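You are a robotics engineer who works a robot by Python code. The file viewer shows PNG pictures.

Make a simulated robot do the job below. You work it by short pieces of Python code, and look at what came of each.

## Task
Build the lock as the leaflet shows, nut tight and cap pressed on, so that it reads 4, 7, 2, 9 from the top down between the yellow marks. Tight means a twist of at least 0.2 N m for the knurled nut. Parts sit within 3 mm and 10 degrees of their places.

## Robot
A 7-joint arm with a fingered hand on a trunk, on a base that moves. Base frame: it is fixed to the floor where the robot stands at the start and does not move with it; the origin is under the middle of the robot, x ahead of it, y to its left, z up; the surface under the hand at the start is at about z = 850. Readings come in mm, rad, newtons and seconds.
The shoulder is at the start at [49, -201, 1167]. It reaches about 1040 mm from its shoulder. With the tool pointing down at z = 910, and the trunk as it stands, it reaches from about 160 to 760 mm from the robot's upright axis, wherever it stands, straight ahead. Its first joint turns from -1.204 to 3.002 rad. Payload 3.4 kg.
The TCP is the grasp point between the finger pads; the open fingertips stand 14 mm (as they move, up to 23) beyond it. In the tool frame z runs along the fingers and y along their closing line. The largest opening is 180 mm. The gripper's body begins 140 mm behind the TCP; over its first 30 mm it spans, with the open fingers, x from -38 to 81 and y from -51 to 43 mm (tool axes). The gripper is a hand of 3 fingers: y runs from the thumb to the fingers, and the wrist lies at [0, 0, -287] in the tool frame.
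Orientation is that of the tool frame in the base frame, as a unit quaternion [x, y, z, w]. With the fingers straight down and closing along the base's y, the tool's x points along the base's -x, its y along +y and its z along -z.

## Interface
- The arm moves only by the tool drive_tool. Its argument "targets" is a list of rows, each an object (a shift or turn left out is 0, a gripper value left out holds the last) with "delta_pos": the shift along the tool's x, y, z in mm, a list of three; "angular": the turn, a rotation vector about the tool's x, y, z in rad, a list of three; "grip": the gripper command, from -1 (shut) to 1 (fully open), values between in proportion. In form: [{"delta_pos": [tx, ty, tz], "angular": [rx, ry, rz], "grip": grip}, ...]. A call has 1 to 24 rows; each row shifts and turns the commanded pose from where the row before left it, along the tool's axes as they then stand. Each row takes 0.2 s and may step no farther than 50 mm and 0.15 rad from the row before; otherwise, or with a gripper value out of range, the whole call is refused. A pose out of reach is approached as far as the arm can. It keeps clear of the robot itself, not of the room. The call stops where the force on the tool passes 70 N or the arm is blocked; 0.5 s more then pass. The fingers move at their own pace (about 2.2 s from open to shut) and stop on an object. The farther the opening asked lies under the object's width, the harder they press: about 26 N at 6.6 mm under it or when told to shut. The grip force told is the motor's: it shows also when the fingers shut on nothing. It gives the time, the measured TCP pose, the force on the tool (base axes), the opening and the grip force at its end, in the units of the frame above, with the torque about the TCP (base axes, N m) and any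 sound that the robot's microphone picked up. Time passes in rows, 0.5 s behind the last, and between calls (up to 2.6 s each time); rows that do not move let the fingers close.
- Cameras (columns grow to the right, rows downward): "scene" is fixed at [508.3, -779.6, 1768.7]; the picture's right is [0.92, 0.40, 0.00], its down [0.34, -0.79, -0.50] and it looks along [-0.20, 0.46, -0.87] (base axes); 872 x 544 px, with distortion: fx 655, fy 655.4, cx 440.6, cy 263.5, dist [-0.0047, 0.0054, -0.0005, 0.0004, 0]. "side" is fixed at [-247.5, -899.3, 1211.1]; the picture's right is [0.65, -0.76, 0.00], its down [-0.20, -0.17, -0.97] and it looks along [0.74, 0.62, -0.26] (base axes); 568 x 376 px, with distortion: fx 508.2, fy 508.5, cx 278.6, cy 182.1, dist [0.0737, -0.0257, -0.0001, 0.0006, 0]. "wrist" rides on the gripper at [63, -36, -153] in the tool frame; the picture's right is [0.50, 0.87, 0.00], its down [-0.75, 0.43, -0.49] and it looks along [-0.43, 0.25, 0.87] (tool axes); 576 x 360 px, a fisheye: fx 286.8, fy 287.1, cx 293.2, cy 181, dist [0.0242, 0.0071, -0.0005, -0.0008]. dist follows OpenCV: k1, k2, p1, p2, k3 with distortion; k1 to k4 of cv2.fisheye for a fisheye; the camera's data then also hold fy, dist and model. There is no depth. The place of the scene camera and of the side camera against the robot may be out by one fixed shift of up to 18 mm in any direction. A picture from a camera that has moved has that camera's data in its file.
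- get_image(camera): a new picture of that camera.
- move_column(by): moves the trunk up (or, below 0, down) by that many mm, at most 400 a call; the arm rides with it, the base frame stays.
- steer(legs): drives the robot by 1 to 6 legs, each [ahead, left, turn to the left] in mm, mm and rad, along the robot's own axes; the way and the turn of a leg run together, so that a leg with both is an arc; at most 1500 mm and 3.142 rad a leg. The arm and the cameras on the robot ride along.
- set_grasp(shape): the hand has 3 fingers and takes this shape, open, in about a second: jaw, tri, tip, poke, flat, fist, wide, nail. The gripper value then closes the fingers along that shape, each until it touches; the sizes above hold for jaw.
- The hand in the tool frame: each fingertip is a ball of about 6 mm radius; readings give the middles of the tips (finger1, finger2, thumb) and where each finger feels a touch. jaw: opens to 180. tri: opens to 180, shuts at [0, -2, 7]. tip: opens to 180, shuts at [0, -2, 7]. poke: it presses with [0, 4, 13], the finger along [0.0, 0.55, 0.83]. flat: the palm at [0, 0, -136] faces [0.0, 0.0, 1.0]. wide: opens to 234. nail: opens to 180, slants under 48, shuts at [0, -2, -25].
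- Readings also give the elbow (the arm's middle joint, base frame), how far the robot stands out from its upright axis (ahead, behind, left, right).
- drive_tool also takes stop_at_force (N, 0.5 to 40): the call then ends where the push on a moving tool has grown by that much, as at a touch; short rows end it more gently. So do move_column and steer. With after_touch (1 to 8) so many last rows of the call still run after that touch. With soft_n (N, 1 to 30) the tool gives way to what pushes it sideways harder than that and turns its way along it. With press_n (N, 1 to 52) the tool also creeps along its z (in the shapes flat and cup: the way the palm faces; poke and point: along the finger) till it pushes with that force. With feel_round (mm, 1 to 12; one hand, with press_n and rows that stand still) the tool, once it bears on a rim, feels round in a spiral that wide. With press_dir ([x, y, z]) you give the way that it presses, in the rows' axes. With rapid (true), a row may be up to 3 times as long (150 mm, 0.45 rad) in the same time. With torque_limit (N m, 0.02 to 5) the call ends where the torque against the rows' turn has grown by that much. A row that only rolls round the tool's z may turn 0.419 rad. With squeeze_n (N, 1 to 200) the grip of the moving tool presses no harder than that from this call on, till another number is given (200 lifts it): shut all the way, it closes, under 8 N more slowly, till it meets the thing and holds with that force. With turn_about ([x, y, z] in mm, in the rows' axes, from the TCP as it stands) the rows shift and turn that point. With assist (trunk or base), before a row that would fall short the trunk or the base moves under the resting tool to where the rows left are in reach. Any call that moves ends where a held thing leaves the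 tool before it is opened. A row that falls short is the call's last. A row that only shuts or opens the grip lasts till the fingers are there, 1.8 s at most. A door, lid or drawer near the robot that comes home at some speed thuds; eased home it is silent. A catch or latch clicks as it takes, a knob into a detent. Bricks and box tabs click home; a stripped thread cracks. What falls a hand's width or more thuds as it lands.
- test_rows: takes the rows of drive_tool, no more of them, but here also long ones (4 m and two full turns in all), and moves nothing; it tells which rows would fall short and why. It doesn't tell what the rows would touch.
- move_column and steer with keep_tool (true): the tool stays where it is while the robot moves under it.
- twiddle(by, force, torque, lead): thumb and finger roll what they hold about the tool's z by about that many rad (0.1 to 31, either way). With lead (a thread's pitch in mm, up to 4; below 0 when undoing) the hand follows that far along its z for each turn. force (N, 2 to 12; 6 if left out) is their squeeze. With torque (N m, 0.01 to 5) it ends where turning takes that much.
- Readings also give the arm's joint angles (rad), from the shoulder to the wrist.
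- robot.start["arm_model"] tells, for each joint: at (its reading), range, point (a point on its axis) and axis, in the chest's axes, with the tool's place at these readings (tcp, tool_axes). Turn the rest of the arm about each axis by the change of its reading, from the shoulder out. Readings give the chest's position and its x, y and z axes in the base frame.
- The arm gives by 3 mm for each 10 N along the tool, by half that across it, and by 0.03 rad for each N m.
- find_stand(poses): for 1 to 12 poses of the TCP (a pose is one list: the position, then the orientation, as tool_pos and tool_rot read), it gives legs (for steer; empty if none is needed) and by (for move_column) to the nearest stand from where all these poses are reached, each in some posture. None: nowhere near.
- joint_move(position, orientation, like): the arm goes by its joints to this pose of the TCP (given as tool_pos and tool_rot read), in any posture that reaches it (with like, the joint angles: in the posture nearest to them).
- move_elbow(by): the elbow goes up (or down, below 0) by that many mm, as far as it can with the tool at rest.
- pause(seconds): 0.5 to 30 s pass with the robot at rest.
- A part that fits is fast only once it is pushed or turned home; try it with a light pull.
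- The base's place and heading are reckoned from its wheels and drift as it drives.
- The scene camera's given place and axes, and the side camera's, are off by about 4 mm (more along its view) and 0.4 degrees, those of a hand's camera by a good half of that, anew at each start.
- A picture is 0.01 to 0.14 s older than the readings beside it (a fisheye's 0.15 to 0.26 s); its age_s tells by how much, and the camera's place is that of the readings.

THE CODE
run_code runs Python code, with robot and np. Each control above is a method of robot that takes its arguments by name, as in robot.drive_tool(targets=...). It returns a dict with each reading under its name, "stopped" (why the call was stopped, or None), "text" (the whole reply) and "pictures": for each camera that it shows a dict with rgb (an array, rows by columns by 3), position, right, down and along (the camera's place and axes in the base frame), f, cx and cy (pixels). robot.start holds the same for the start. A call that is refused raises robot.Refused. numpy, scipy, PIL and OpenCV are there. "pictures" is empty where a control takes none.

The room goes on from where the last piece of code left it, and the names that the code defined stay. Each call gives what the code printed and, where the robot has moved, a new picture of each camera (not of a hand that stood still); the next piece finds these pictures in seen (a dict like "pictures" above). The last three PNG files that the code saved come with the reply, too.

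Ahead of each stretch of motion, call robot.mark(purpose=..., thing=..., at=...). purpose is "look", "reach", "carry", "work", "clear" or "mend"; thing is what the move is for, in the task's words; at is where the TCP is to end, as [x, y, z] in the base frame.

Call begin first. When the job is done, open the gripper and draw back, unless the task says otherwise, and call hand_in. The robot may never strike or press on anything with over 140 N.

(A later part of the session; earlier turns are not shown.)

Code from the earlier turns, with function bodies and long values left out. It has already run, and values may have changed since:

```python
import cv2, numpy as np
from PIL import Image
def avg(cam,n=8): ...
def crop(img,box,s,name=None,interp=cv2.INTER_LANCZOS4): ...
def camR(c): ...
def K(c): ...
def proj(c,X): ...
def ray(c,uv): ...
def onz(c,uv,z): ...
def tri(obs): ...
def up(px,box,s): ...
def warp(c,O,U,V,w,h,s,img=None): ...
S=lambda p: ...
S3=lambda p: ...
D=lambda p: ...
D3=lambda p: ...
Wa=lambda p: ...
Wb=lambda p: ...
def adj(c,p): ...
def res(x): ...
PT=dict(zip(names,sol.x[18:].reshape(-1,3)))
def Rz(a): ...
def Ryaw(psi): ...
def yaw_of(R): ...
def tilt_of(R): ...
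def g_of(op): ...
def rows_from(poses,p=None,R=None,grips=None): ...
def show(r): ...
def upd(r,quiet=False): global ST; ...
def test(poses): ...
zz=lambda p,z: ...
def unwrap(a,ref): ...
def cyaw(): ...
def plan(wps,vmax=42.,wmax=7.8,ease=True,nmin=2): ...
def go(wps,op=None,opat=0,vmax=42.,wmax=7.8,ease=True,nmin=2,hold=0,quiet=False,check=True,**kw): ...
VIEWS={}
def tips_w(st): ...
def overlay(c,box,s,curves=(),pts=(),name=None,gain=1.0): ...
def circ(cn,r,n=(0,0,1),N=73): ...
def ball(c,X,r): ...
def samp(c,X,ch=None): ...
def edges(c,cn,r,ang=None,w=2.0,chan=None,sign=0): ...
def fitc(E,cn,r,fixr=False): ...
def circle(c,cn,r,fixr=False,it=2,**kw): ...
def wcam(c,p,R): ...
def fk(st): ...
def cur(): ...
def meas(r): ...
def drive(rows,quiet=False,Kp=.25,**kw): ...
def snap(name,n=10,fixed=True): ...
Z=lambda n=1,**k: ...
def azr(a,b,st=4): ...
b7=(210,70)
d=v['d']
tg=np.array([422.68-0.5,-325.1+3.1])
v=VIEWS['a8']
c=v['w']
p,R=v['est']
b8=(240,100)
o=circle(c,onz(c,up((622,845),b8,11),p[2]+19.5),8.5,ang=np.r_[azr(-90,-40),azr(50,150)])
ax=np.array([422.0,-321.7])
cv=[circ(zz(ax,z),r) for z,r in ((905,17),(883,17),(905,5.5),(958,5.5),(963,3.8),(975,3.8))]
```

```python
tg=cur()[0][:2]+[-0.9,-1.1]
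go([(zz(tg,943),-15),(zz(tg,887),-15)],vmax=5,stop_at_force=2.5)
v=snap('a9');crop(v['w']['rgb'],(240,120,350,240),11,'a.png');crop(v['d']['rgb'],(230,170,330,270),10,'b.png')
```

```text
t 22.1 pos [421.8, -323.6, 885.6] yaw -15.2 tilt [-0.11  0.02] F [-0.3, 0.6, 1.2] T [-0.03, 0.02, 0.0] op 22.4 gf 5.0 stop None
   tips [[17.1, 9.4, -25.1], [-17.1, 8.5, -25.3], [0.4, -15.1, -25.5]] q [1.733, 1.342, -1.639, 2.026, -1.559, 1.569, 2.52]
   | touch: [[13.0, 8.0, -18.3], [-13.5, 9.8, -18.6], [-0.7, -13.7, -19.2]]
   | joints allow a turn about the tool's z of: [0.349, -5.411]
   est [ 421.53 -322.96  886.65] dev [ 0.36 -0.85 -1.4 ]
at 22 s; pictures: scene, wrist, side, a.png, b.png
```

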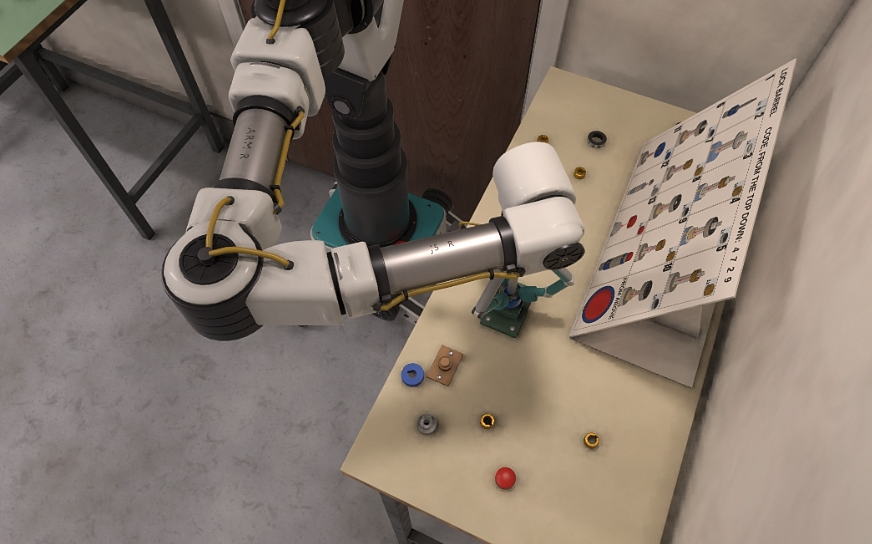

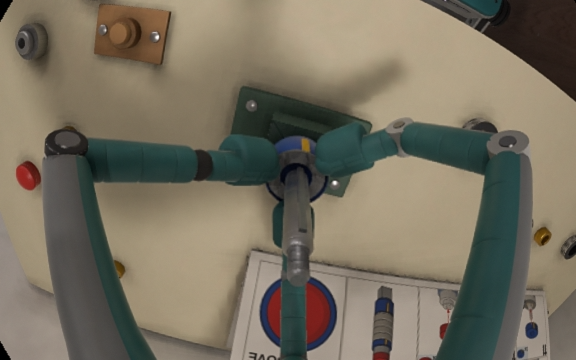

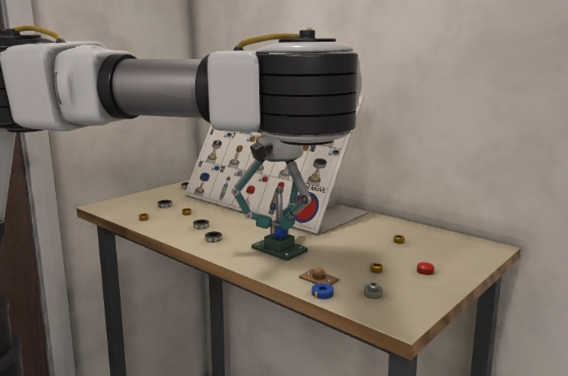

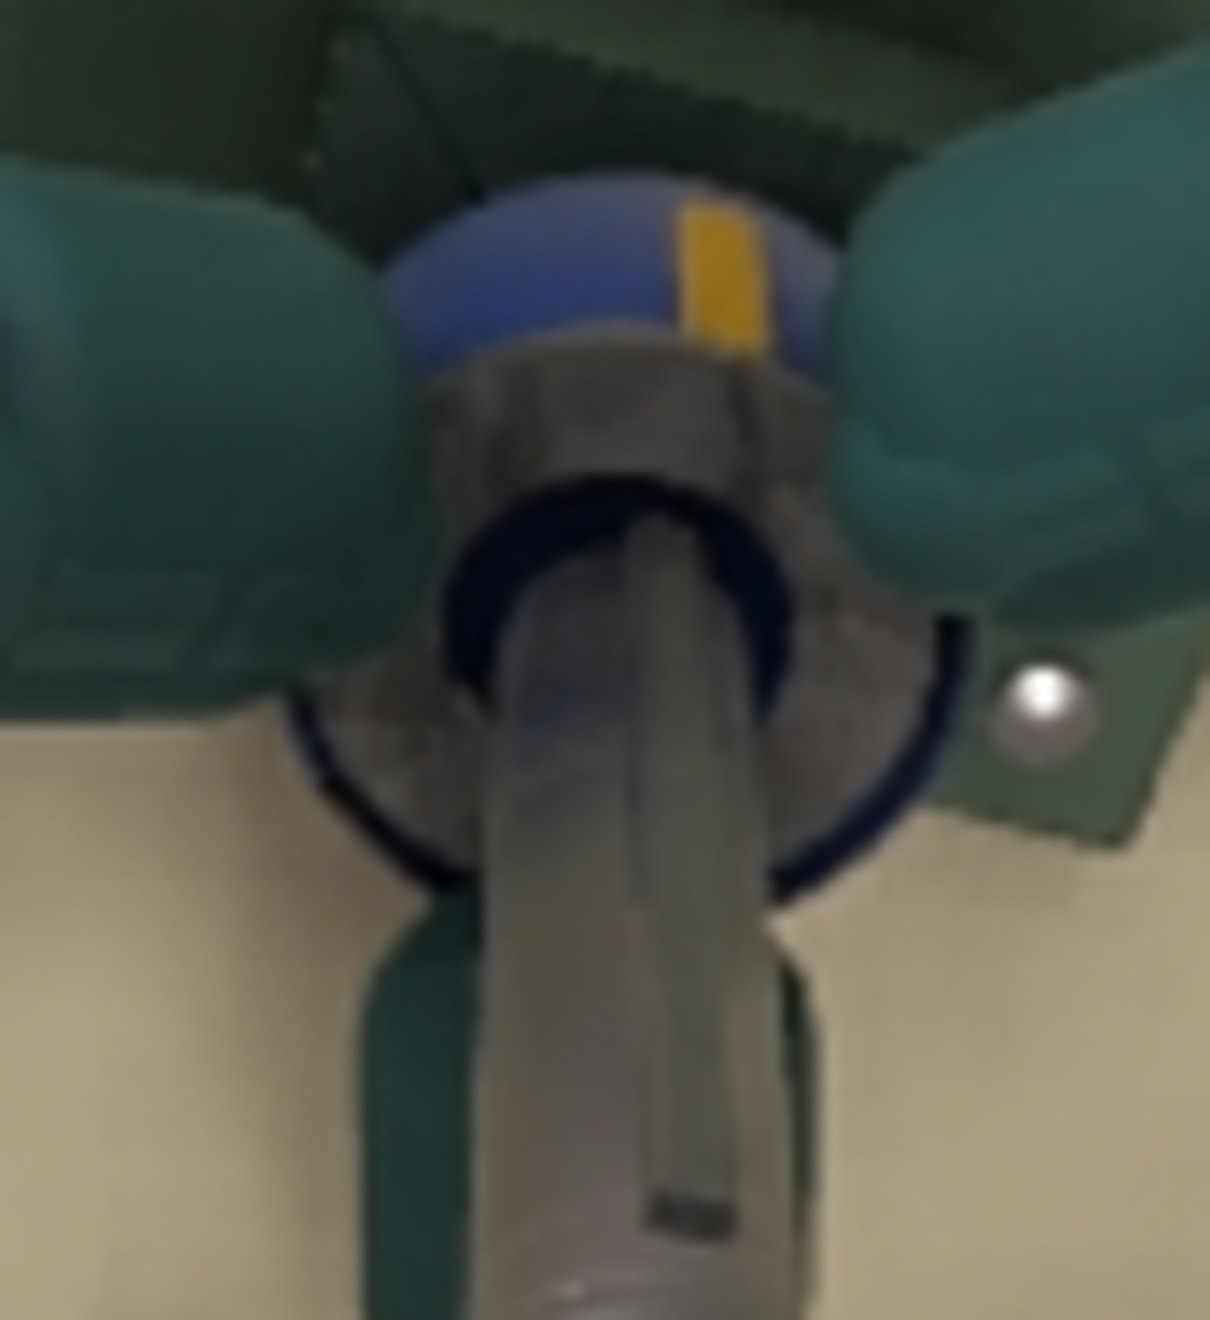

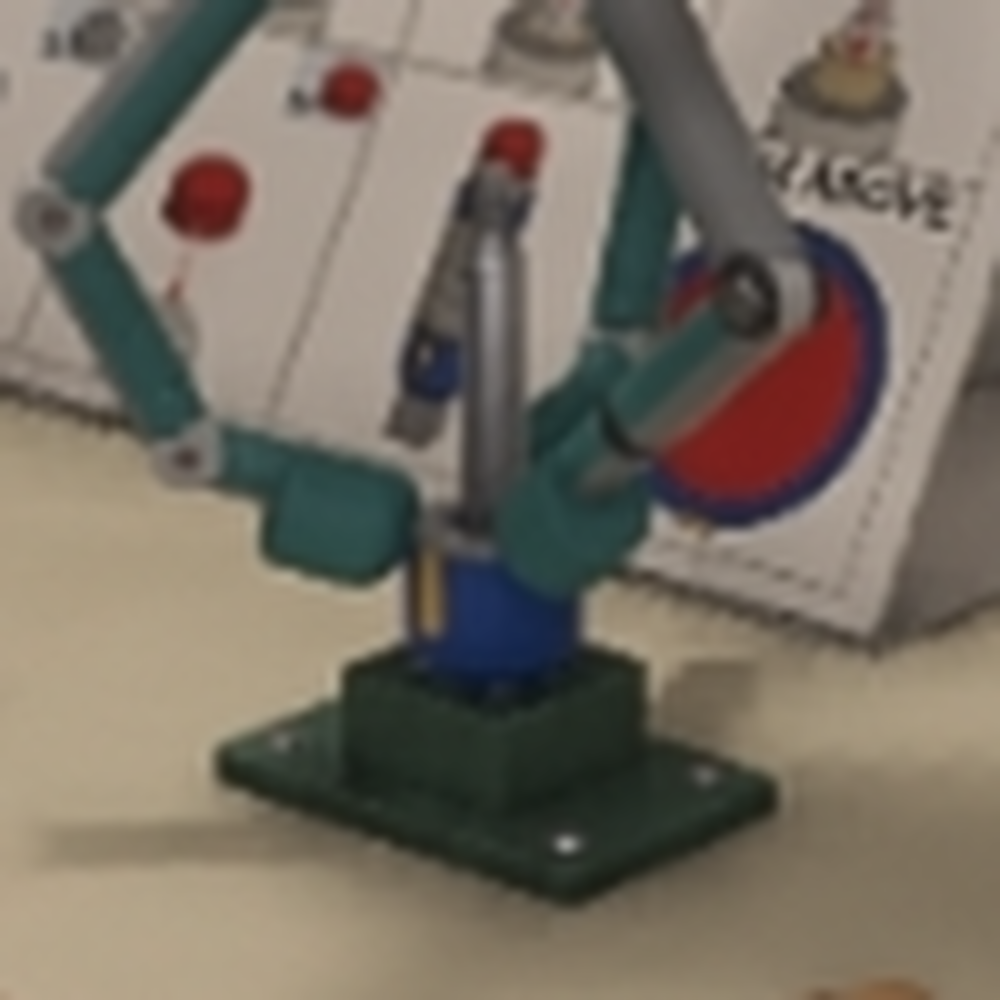

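```python
v=VIEWS['a9'];c=v['w'];p,R=v['est'];b9=(240,120)
for z in (904,905,906):
    c0=onz(c,up((625,630),b9,11),z)
    print(z,circle(c,c0,17,ang=np.r_[azr(22,95,3),azr(290,345,3)],chan=[1,1,0.],sign=1,w=1.))
o=circle(c,onz(c,up((620,630),b9,11),p[2]+19.5),8.5,ang=azr(90,300));print(o,R.T@(o[0]-p))
def cylwarp(c,ax,r,az0,az1,z0,z1,s=12,img=None):
    a=np.radians(np.arange(az0,az1,np.degrees(1/(s*r))));z=np.arange(z1,z0,-1/s)
    A,Zz=np.meshgrid(a,z);X=np.stack([ax[0]+r*np.cos(A),ax[1]+r*np.sin(A),Zz],-1)
    q=proj(c,X.reshape(-1,3)).astype(np.float32)
    return cv2.remap(c['rgb'] if img is None else img,q[:,0].reshape(A.shape),q[:,1].reshape(A.shape),cv2.INTER_LANCZOS4)
ax=np.array([422.0,-321.3])
cv=[circ(zz(ax,z),r) for z,r in ((905,17),(905,5.5),(958,5.5),(963,3.8),(975,3.8))]
ka=np.radians(179);u=np.array([np.cos(ka),np.sin(ka),0]);w_=np.array([-u[1],u[0],0])
for sgn in(-1,1): cv.append(np.array([zz(ax,z)+u*7+w_*1.5*sgn for z in np.linspace(905,953,10)]))
overlay(c,(265,130,335,295),8,cv,name='a.png',gain=1.8);
crop(np.clip(c['rgb']*1.8,0,255).astype(np.uint8),(265,205,335,295),14,'b.png');
```

```text
904 (array([ 424.02, -320.75,  904.  ]), np.float64(16.853476975333294), np.float64(0.09107465934703995))
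905 (array([ 423.52, -320.9 ,  905.  ]), np.float64(16.719582455222703), np.float64(0.10311398564067886))
906 (array([ 422.98, -321.06,  906.  ]), np.float64(16.590599273551685), np.float64(0.10031310812317074))
(array([ 421.49, -321.71,  906.15]), np.float64(8.537384673973282), np.float64(0.04451234150157113)) [  0.37   1.2  -19.5 ]
at 22 s; pictures: a.png, b.png
```

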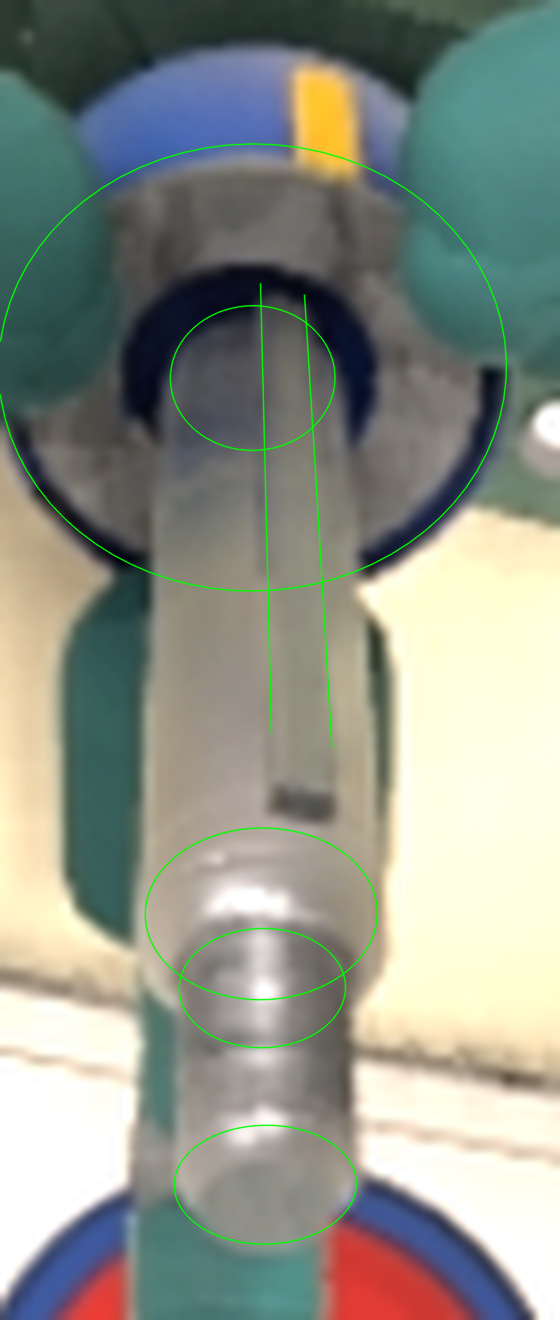

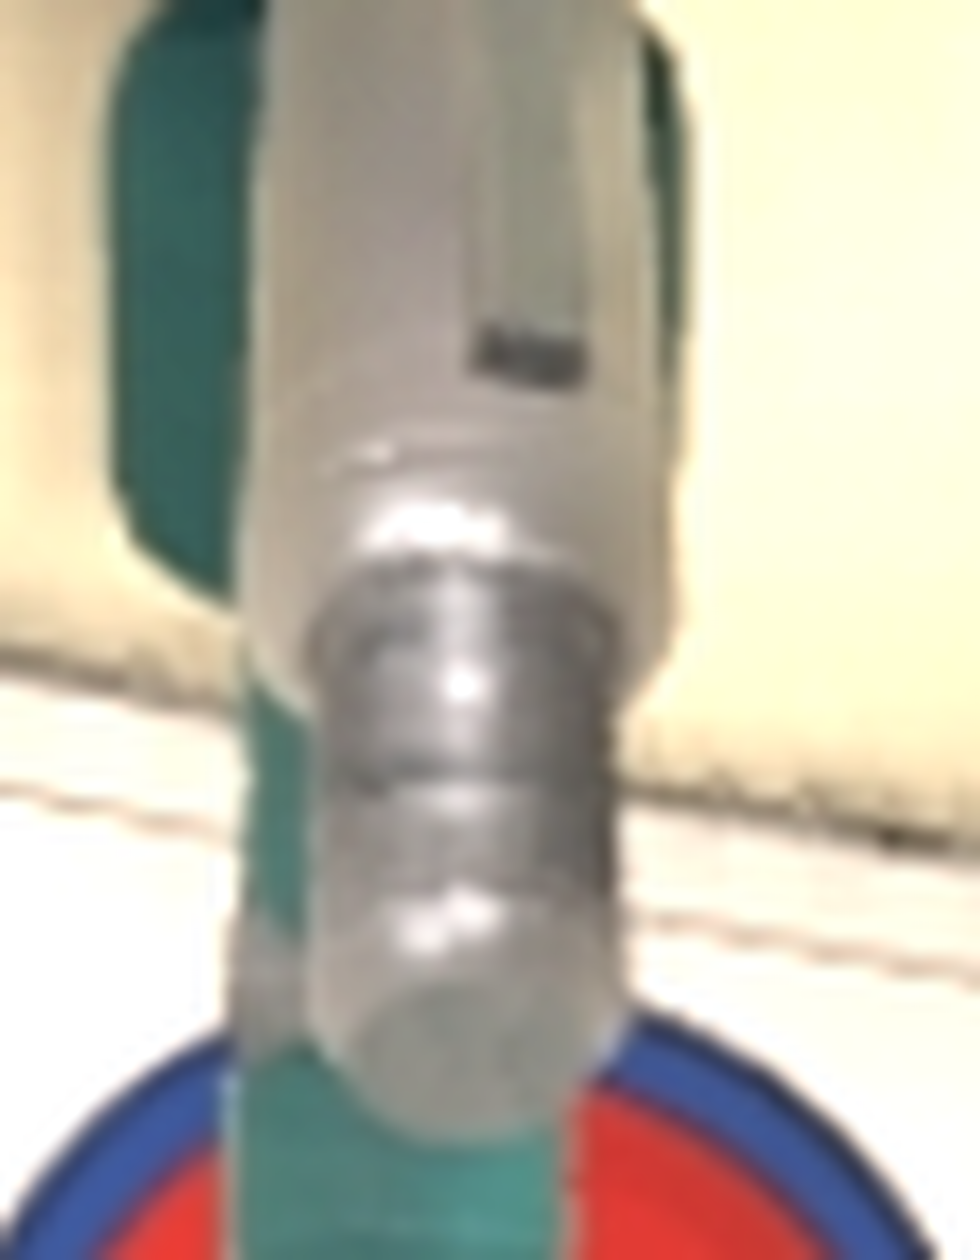

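```python
def top(c,cn,z,h=16,s=14,gain=1.0,img=None):
    # top view: +x up, +y left
    im=warp(c,(cn[0]+h,cn[1]+h,z),(0,-1,0),(-1,0,0),2*h,2*h,s,img)
    return np.clip(im*gain,0,255).astype(np.uint8)
def grid(ims,nc,name=None,labels=None):
    h=max(i.shape[0] for i in ims);w=max(i.shape[1] for i in ims);nr=-(-len(ims)//nc)
    G=np.zeros((nr*(h+2),nc*(w+2),3),np.uint8)
    for k,i in enumerate(ims):
        y,x=(k//nc)*(h+2),(k%nc)*(w+2);G[y:y+i.shape[0],x:x+i.shape[1]]=i
        if labels: cv2.putText(G,str(labels[k]),(x+3,y+16),cv2.FONT_HERSHEY_SIMPLEX,.55,(0,255,0),1,cv2.LINE_AA)
    if name: Image.fromarray(G).save(name)
    return G
for n in ('start','a1','a2'):
    vv=VIEWS[n]
    if 'est' not in vv:
        vv['wraw']=vv['w'];vv['est']={'start':(np.array([386.4,-130.8,1173.8]),Ryaw(-.1)),'a1':(np.array([418,-368.2,1016]),Ryaw(0)),'a2':(np.array([436.,-584.5,875]),Ryaw(25.1))}[n];vv['w']=wcam(vv['wraw'],*vv['est'])
ns=['a1','a3','a4','a6','a7','a8']
grid([top(VIEWS[n]['w'],(460,-506),862,gain=1.4) for n in ns],3,'a.png',ns)
grid([top(VIEWS[n]['w'],(604,-473),862,gain=1.4) for n in ['a1','a2','a3','a6','a7','a8']],3,'b.png')
grid([top(VIEWS[n]['w'],(379,-189),862,24,10,gain=1.6) for n in ['a7','a8']]+[top(VIEWS[n]['w'],(412,-114),862,24,10,gain=1.6) for n in ['a1','a9']]+[top(VIEWS[n]['w'],(446,-27),862,24,10,gain=1.6) for n in ['a1','a9']],3,'c.png');
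```

```text
at 22 s; pictures: a.png, b.png, c.png
```

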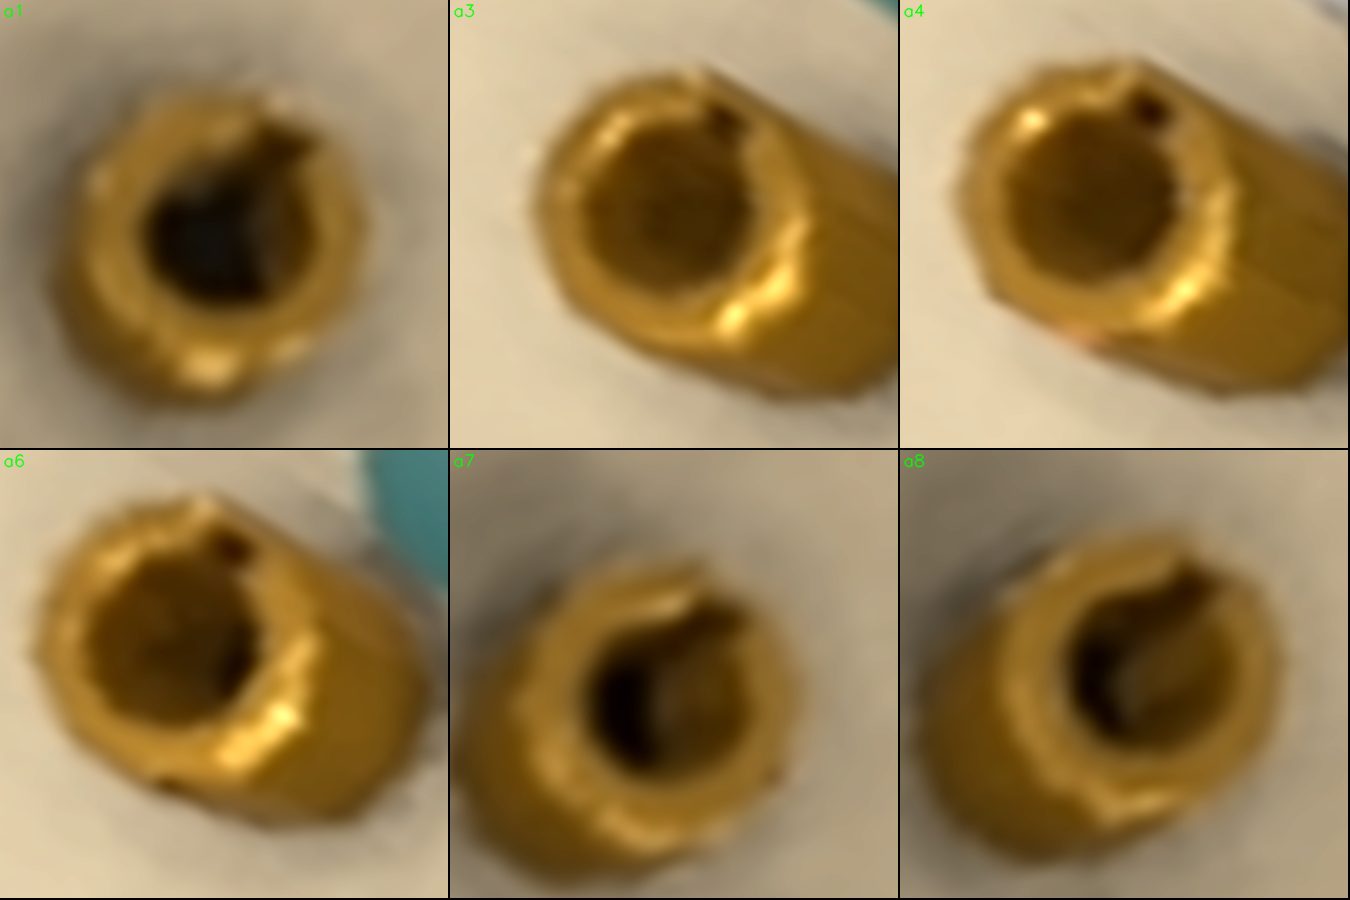

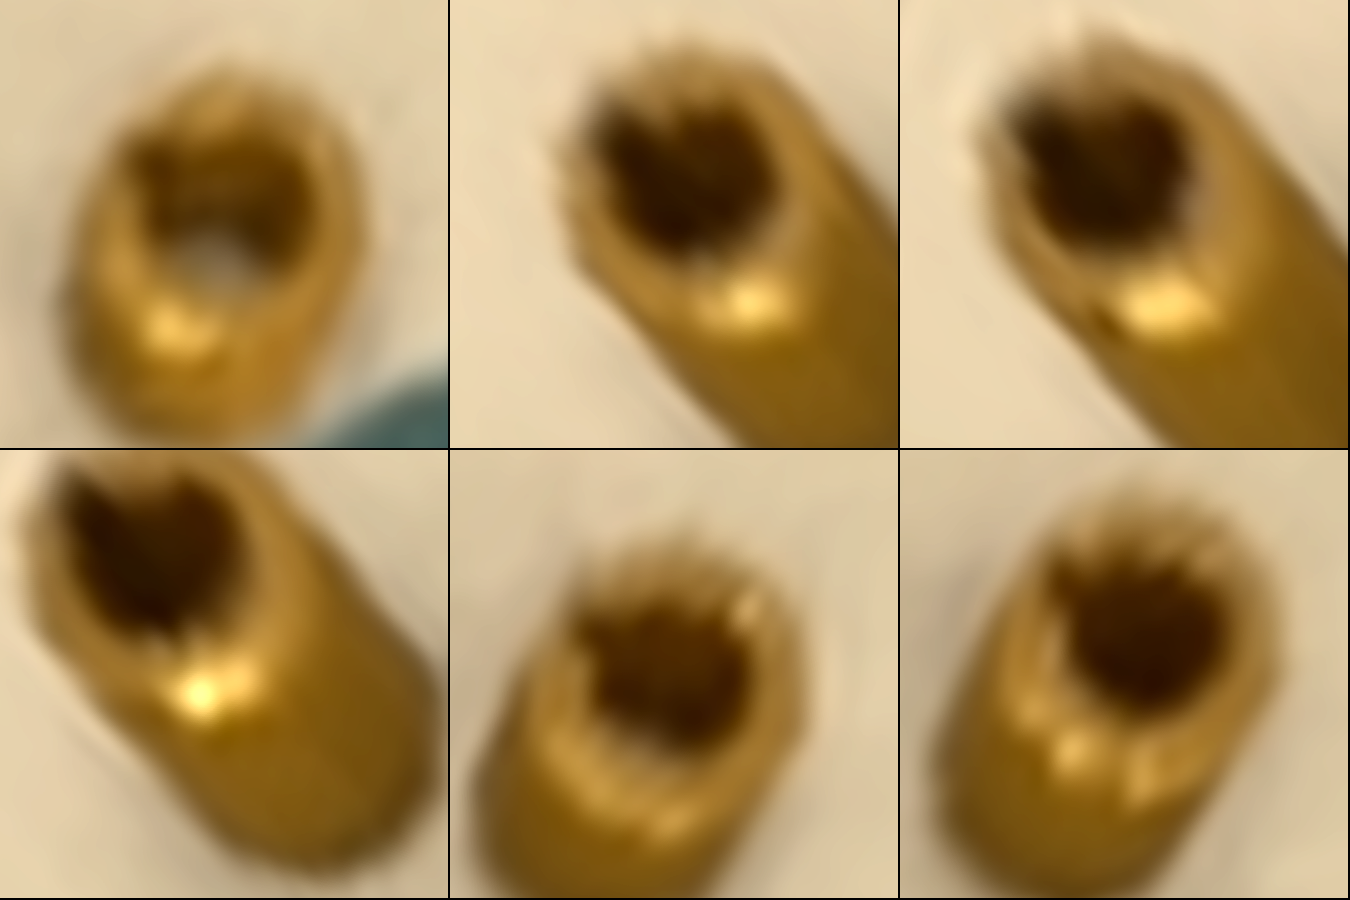

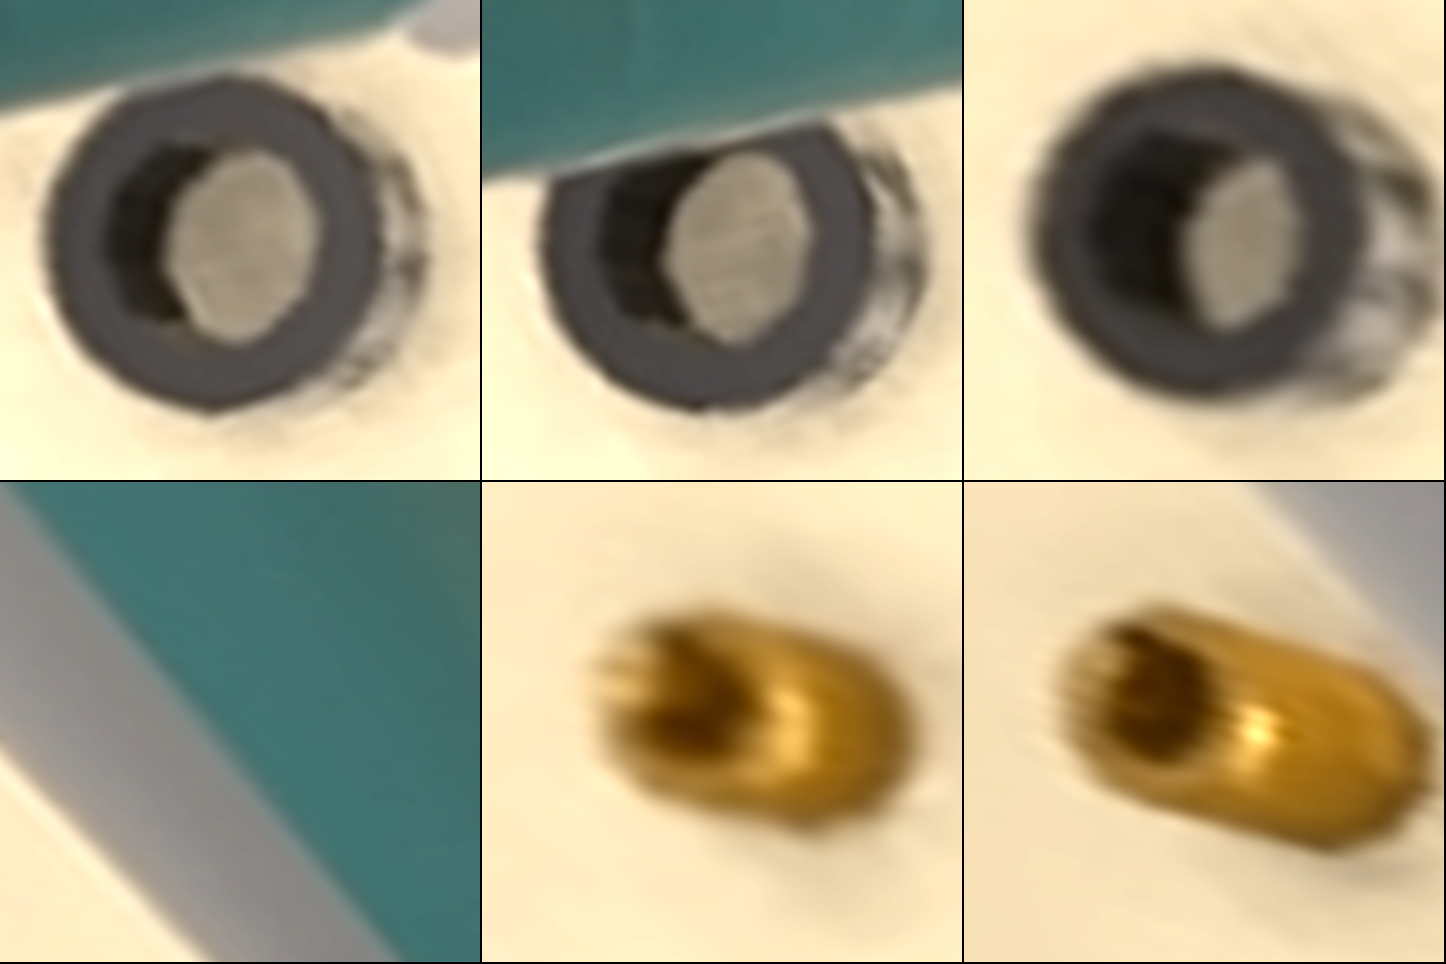

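```python
robot.mark(purpose='clear',thing='washer',at=[424,-345,1000])
p=cur()[0]
drive(Z(1,grip=g_of(40)))
go([(zz(p,950),-15),((424,-335,990),-5),((430,-370,1005),10)],vmax=36)
v=snap('b0');crop(v['w']['rgb'],(240,70,420,220),7,'a.png');crop(v['d']['rgb'],(230,170,330,270),10,'b.png')
```

```text
t 23.4 pos [422.2, -323.9, 885.4] yaw -15.2 tilt [-0.11  0.02] F [-0.4, -0.7, 0.6] T [-0.03, 0.0, 0.02] op 40.5 gf 0.0 stop None
   tips [[23.1, 13.1, -24.2], [-23.9, 13.8, -23.7], [0.4, -25.7, -24.6]] q [1.731, 1.344, -1.641, 2.028, -1.56, 1.567, 2.519]
   | mean force: [0.29, 0.06, 0.85]
   | joints allow a turn about the tool's z of: [0.349, -5.411]
   est [ 421.69 -323.2   886.34] dev [ 0.67 -0.94 -1.25]
t 25.4 pos [429.8, -370.0, 1004.6] yaw 10.0 tilt [ 0.35 -0.08] F [0.1, -0.5, 0.6] T [0.01, 0.01, -0.02] op 39.4 gf 0.0 stop None
   tips [[23.1, 13.1, -24.2], [-22.4, 13.1, -23.6], [0.4, -25.7, -24.6]] q [1.93, 1.372, -1.534, 1.904, -1.431, 1.829, 1.946]
   | joints allow a turn about the tool's z of: [1.047, -4.887]
   est [ 429.95 -370.   1004.9 ] dev [-0.2  0.  -0.4]
at 25 s; pictures: scene, wrist, side, a.png, b.png
```

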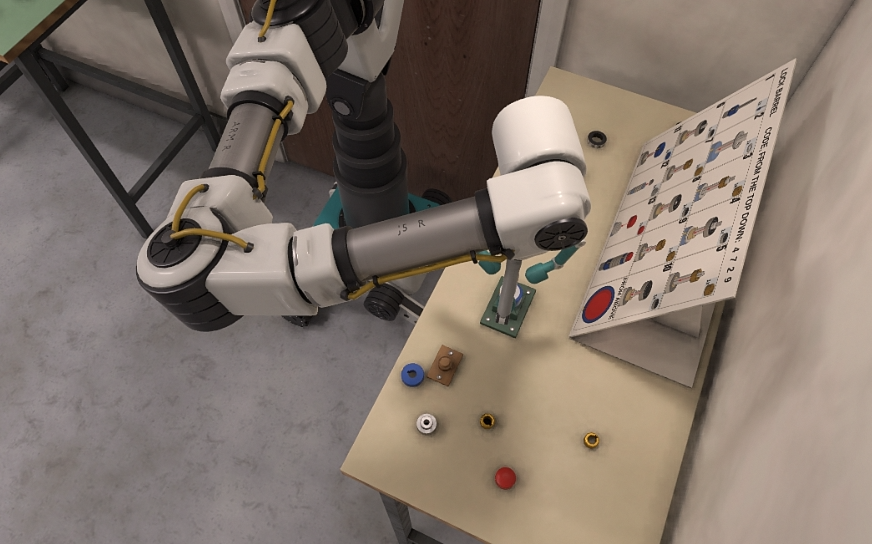

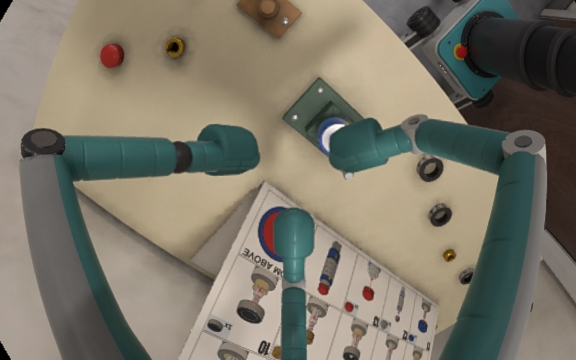

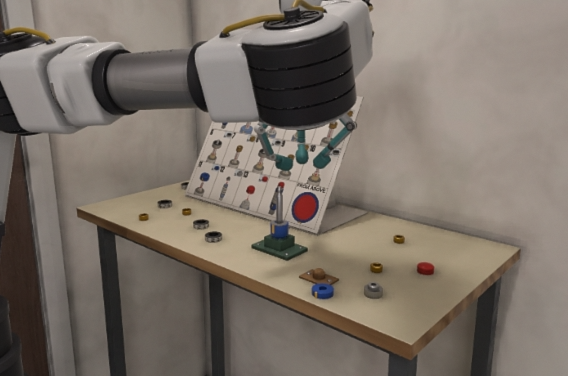

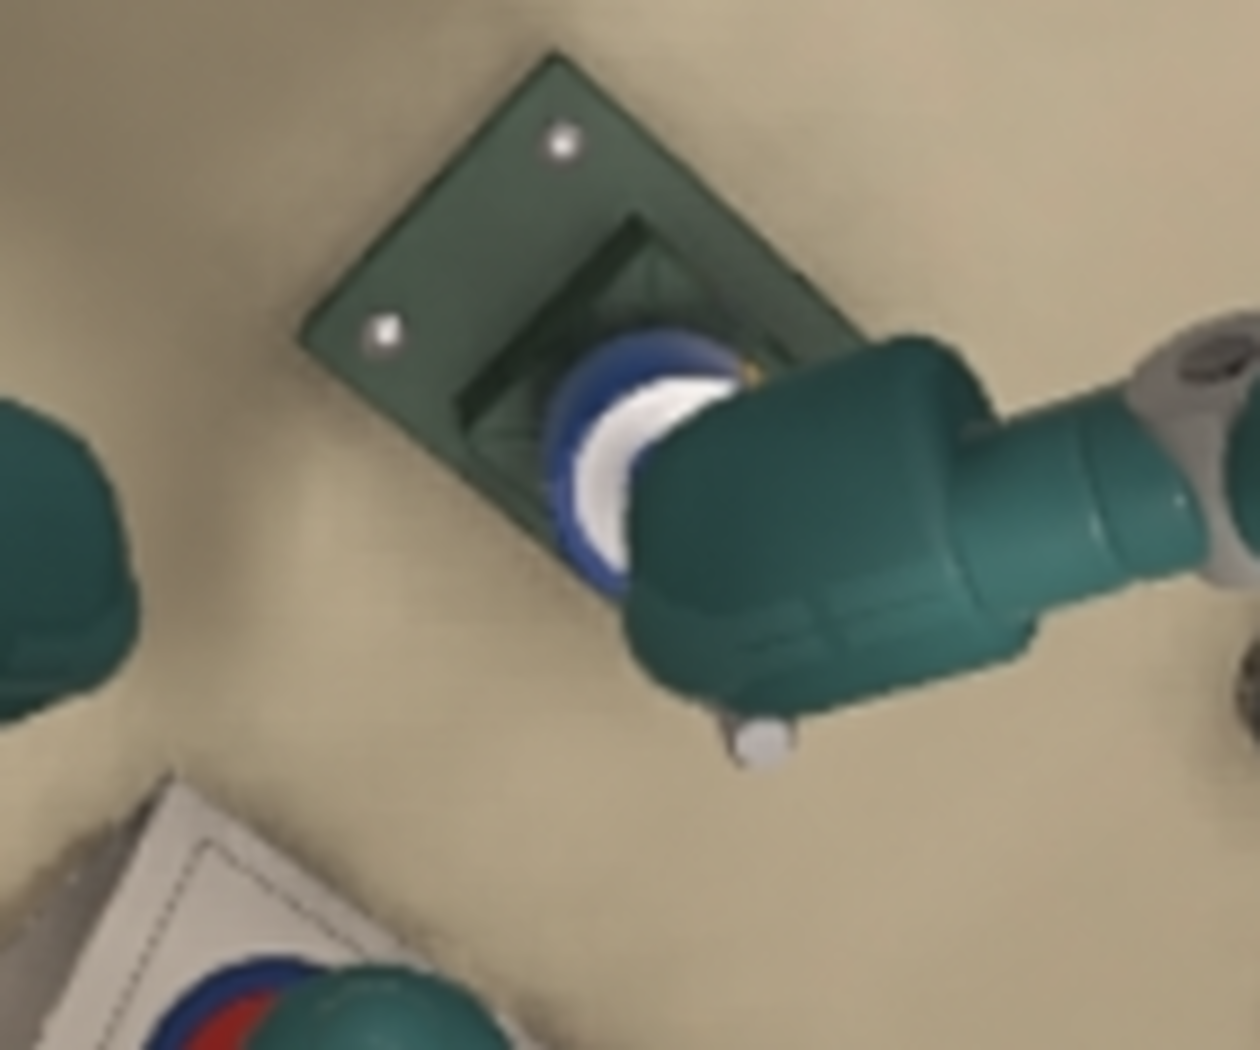

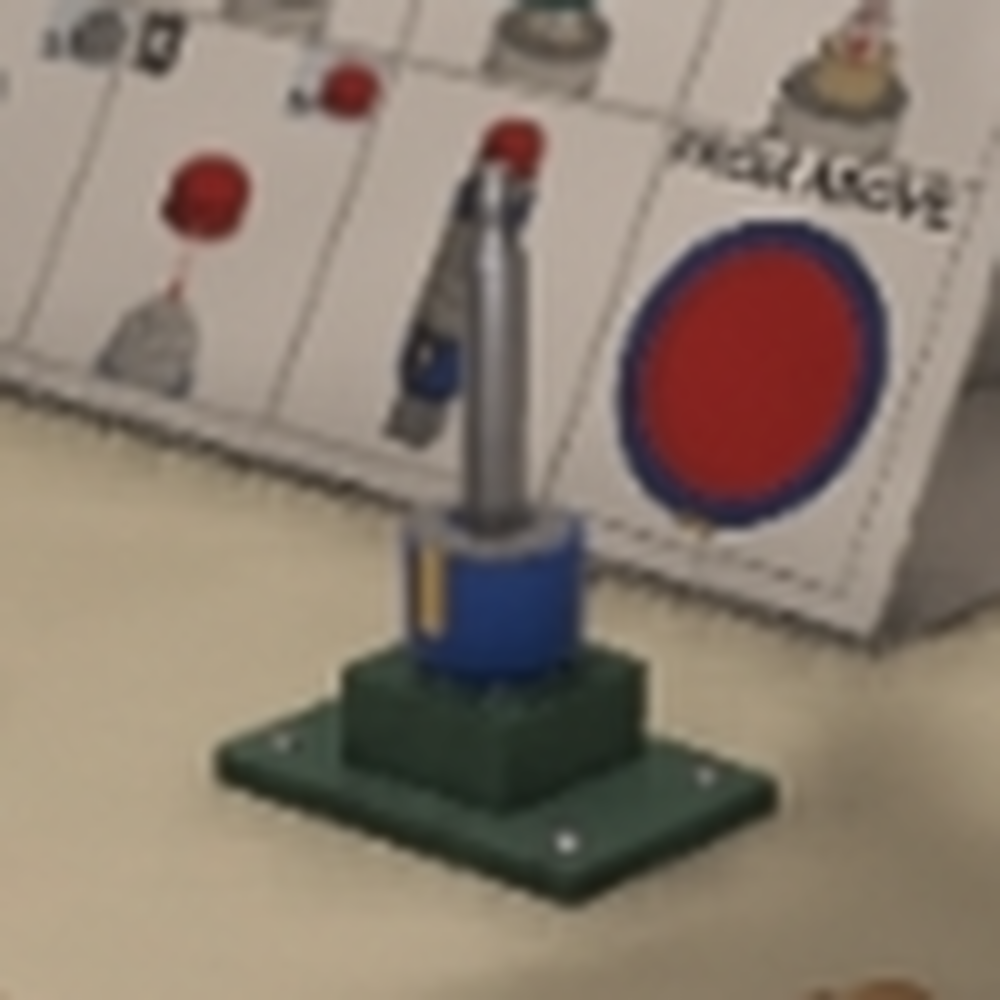

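```python
robot.mark(purpose='reach',thing='brass sleeve',at=[460,-506,865])
upd(robot.set_grasp(shape='tip'))
go([((448,-450,975),65),((460.5,-505.5,895),120)],op=36,wmax=8.3)
v=snap('b1');crop(v['w']['rgb'],(200,80,390,250),7,'a.png');crop(v['d']['rgb'],(330,200,450,320),9,'b.png')
```

```text
t 26.3 pos [429.8, -369.8, 1003.7] yaw 10.1 tilt [0.23 0.02] F [-0.6, 0.8, -0.3] T [0.0, 0.01, -0.02] op 178.6 gf 0.0 stop None
   tips [[82.8, 48.0, 6.9], [-83.9, 47.3, 7.6], [-0.3, -94.3, 8.1]] q [1.929, 1.37, -1.534, 1.902, -1.429, 1.829, 1.946]
t 29.8 pos [459.7, -504.4, 894.7] yaw 119.9 tilt [-0.21 -0.14] F [0.4, 0.1, -0.7] T [0.02, -0.01, -0.01] op 35.1 gf 0.1 stop None
   tips [[21.0, 12.1, 7.6], [-21.1, 11.9, 8.5], [-0.3, -23.6, 7.0]] q [1.676, 1.489, -1.538, 1.63, -1.574, 1.614, -0.38]
   | joints allow a turn about the tool's z of: [3.316, -2.618]
   est [ 460.3  -505.23  894.92] dev [-0.8  1.1 -0.3]
at 30 s; pictures: scene, wrist, side, a.png, b.png
```

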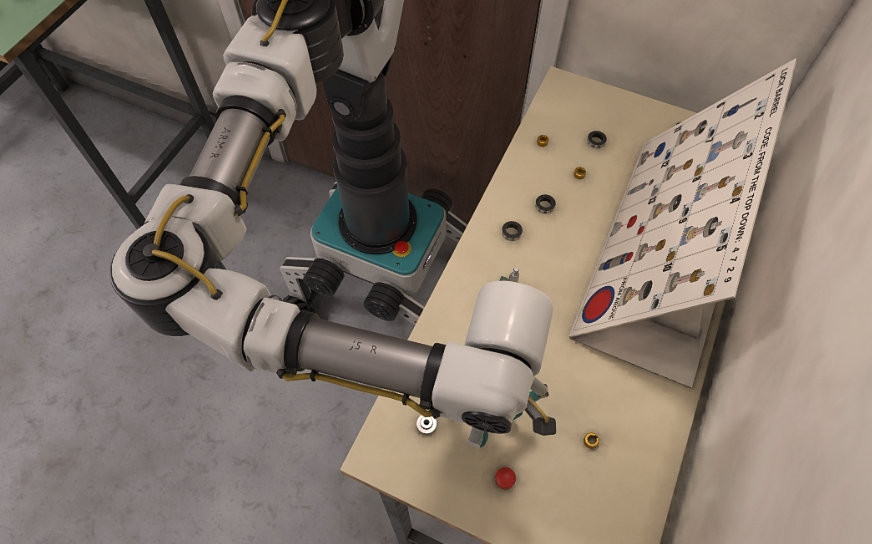

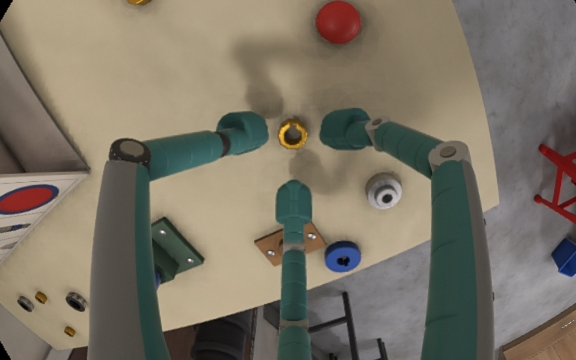

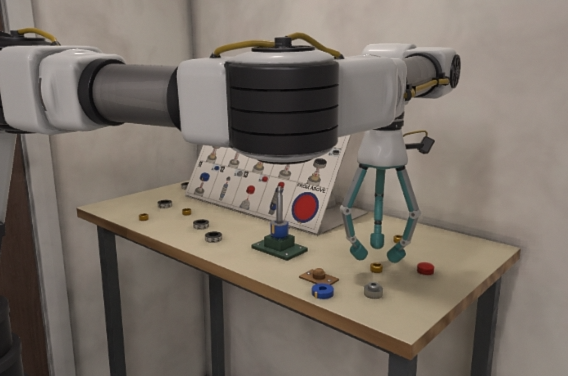

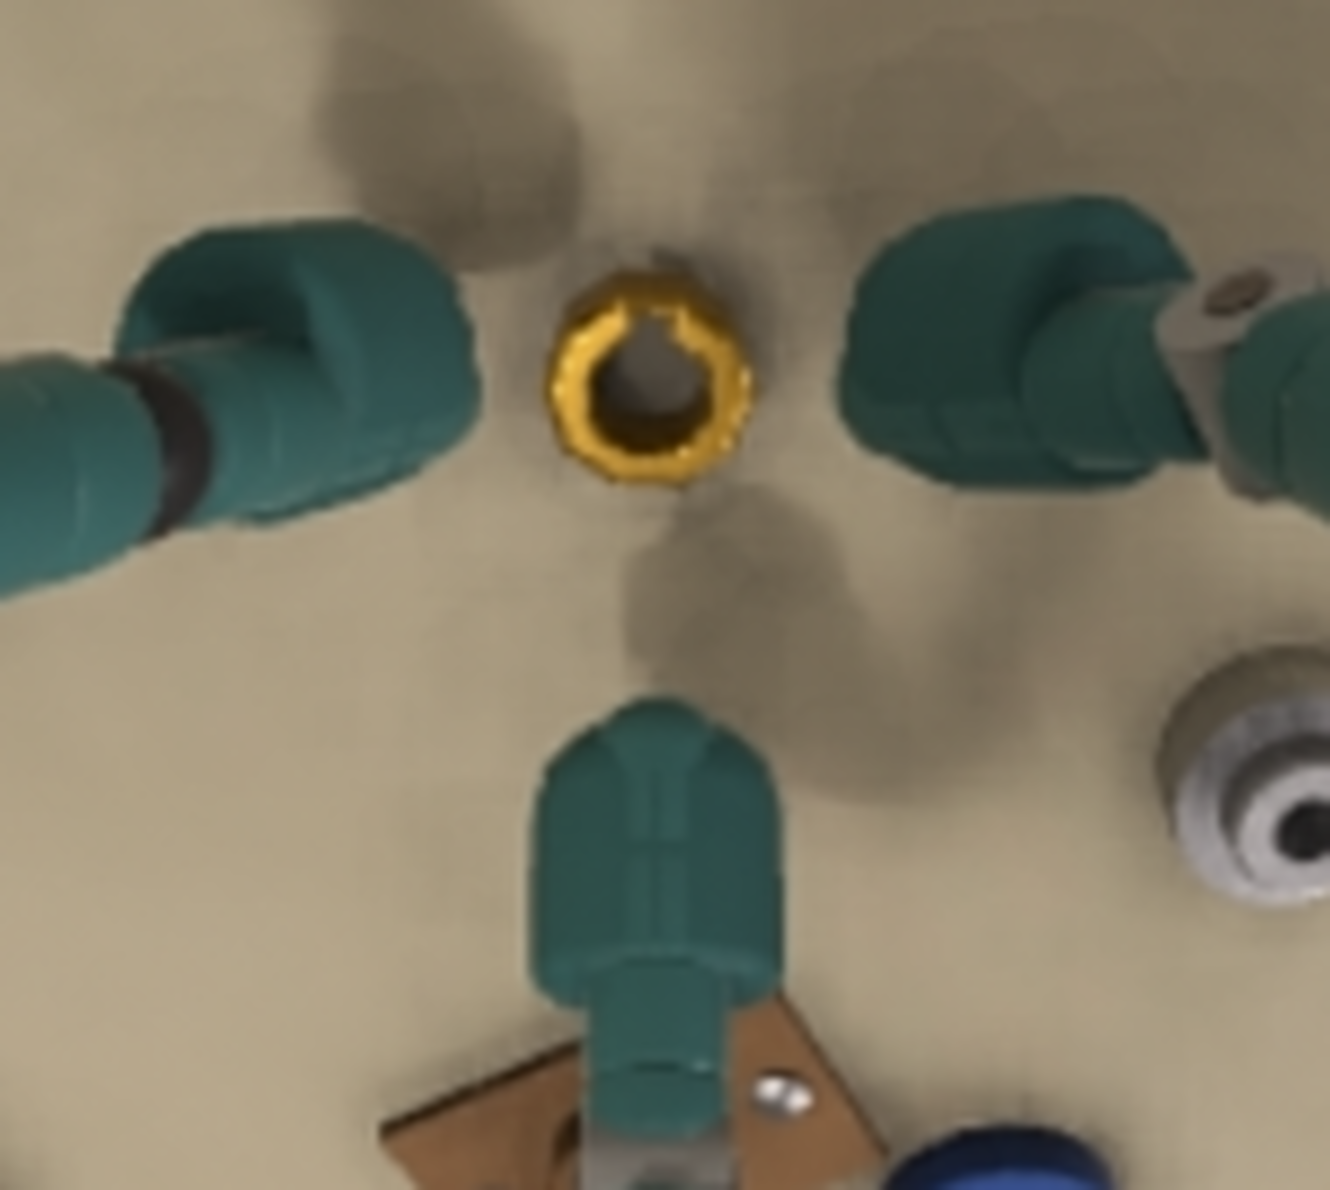

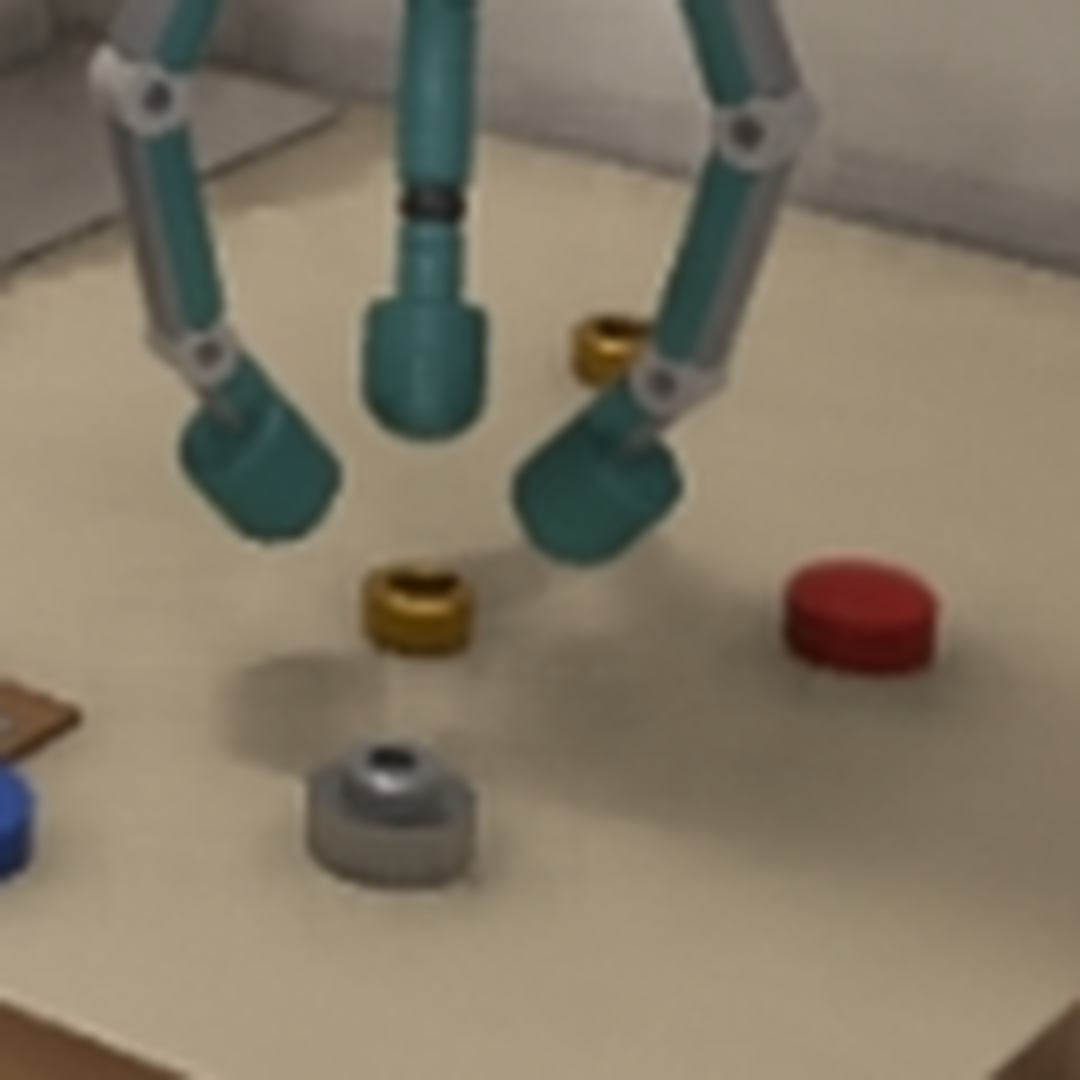

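```python
def polar(c,cn,rs,step=1.):
    t=np.radians(np.arange(0,360,step));rs=np.array(rs,float)
    X=np.array(cn,float)+np.stack([np.outer(rs,np.cos(t)),np.outer(rs,np.sin(t)),np.zeros((len(rs),len(t)))],-1)
    return samp(c,X)
def sleeve_out(cn,ka,ap=9.9,rb=6.3,kw=1.9,kr=8.1):
    a=np.radians(ka+18+36*np.arange(11));Ro=ap/np.cos(np.radians(18))
    o=np.array(cn)+Ro*np.c_[np.cos(a),np.sin(a),0*a]
    u=np.array([np.cos(np.radians(ka)),np.sin(np.radians(ka)),0]);w=np.array([-u[1],u[0],0])
    k=np.array(cn)+np.array([u*5.9+w*kw,u*kr+w*kw,u*kr-w*kw,u*5.9-w*kw])
    return [o,circ(cn,rb),k]
def topov(c,cn,z,curves,h=16,s=20,gain=1.3):
    im=top(c,cn,z,h,s,gain).copy()
    for X in curves:
        q=np.c_[(cn[1]+h-X[:,1])*s,(cn[0]+h-X[:,0])*s]
        cv2.polylines(im,[np.round(q*16).astype(np.int32)],False,(0,255,0),1,cv2.LINE_AA,4)
    return im
def fit_sleeve(c,cn,ka,rb=6.3):
    ang=(ka+np.arange(35,326,4))
    cn,r,e=circle(c,cn,rb,ang=ang,chan=[1,.5,0],sign=1,w=1.5,it=3)
    P_=polar(c,cn,[6.9,7.2,7.5],.5).mean(0)@[1,0,-1.]
    a=np.arange(0,360,.5);d=(a-ka+180)%360-180;m=np.abs(d)<35
    pv=P_[m];dd=d[m];o=np.argsort(dd);pv=pv[o];dd=dd[o]
    k=pv.argmin()
    out=[]
    for side in (-1,1):
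        seg=np.arange(k,0,-1) if side<0 else np.arange(k,len(dd))
        hi=pv[seg].max();th=(pv[k]+hi)/2;j=seg[np.argmax(pv[seg]>th)];out.append(dd[j])
    return cn,r,e,ka+np.mean(out),out[1]-out[0]
v=VIEWS['b1'];c=v['w']
ZT=851.0
for z in (860,862,864):
    o=fit_sleeve(c,onz(c,up((651,395),(200,80),7),z),-36);print(o)
o=fit_sleeve(c,onz(c,up((651,395),(200,80),7),862),-36)
grid([topov(c,o[0],862,sleeve_out(o[0],o[3])),top(c,o[0],862,16,20,1.3)],2,'a.png')
for n in ('a1','a6','a7','b0'):
    print(n,fit_sleeve(VIEWS[n]['w'],(460.5,-505.5,862),-36))
```

```text
(array([ 462.72, -505.82,  860.  ]), np.float64(6.50866518734518), np.float64(0.14740293313953767), np.float64(-30.5), np.float64(35.0))
(array([ 463.37, -506.2 ,  862.  ]), np.float64(6.441135216970231), np.float64(0.13975562759802695), np.float64(-30.25), np.float64(34.5))
(array([ 464.02, -506.58,  864.  ]), np.float64(6.373115521153257), np.float64(0.1390245947143125), np.float64(-30.5), np.float64(34.0))
a1 (array([ 459.52, -506.54,  862.  ]), np.float64(5.96026557041981), np.float64(0.13548128214295563), np.float64(-31.25), np.float64(30.5))
a6 (array([ 460.81, -505.19,  862.  ]), np.float64(5.117256635243557), np.float64(0.33923659149238805), np.float64(-15.5), np.float64(24.0))
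a7 (array([ 460.39, -504.44,  862.  ]), np.float64(6.689235795556942), np.float64(0.29876863192850767), np.float64(-50.5), np.float64(25.0))
b0 (array([ 460.57, -507.67,  862.  ]), np.float64(5.933169287466605), np.float64(0.0964316998580621), np.float64(-31.0), np.float64(31.0))
at 30 s; pictures: a.png
```

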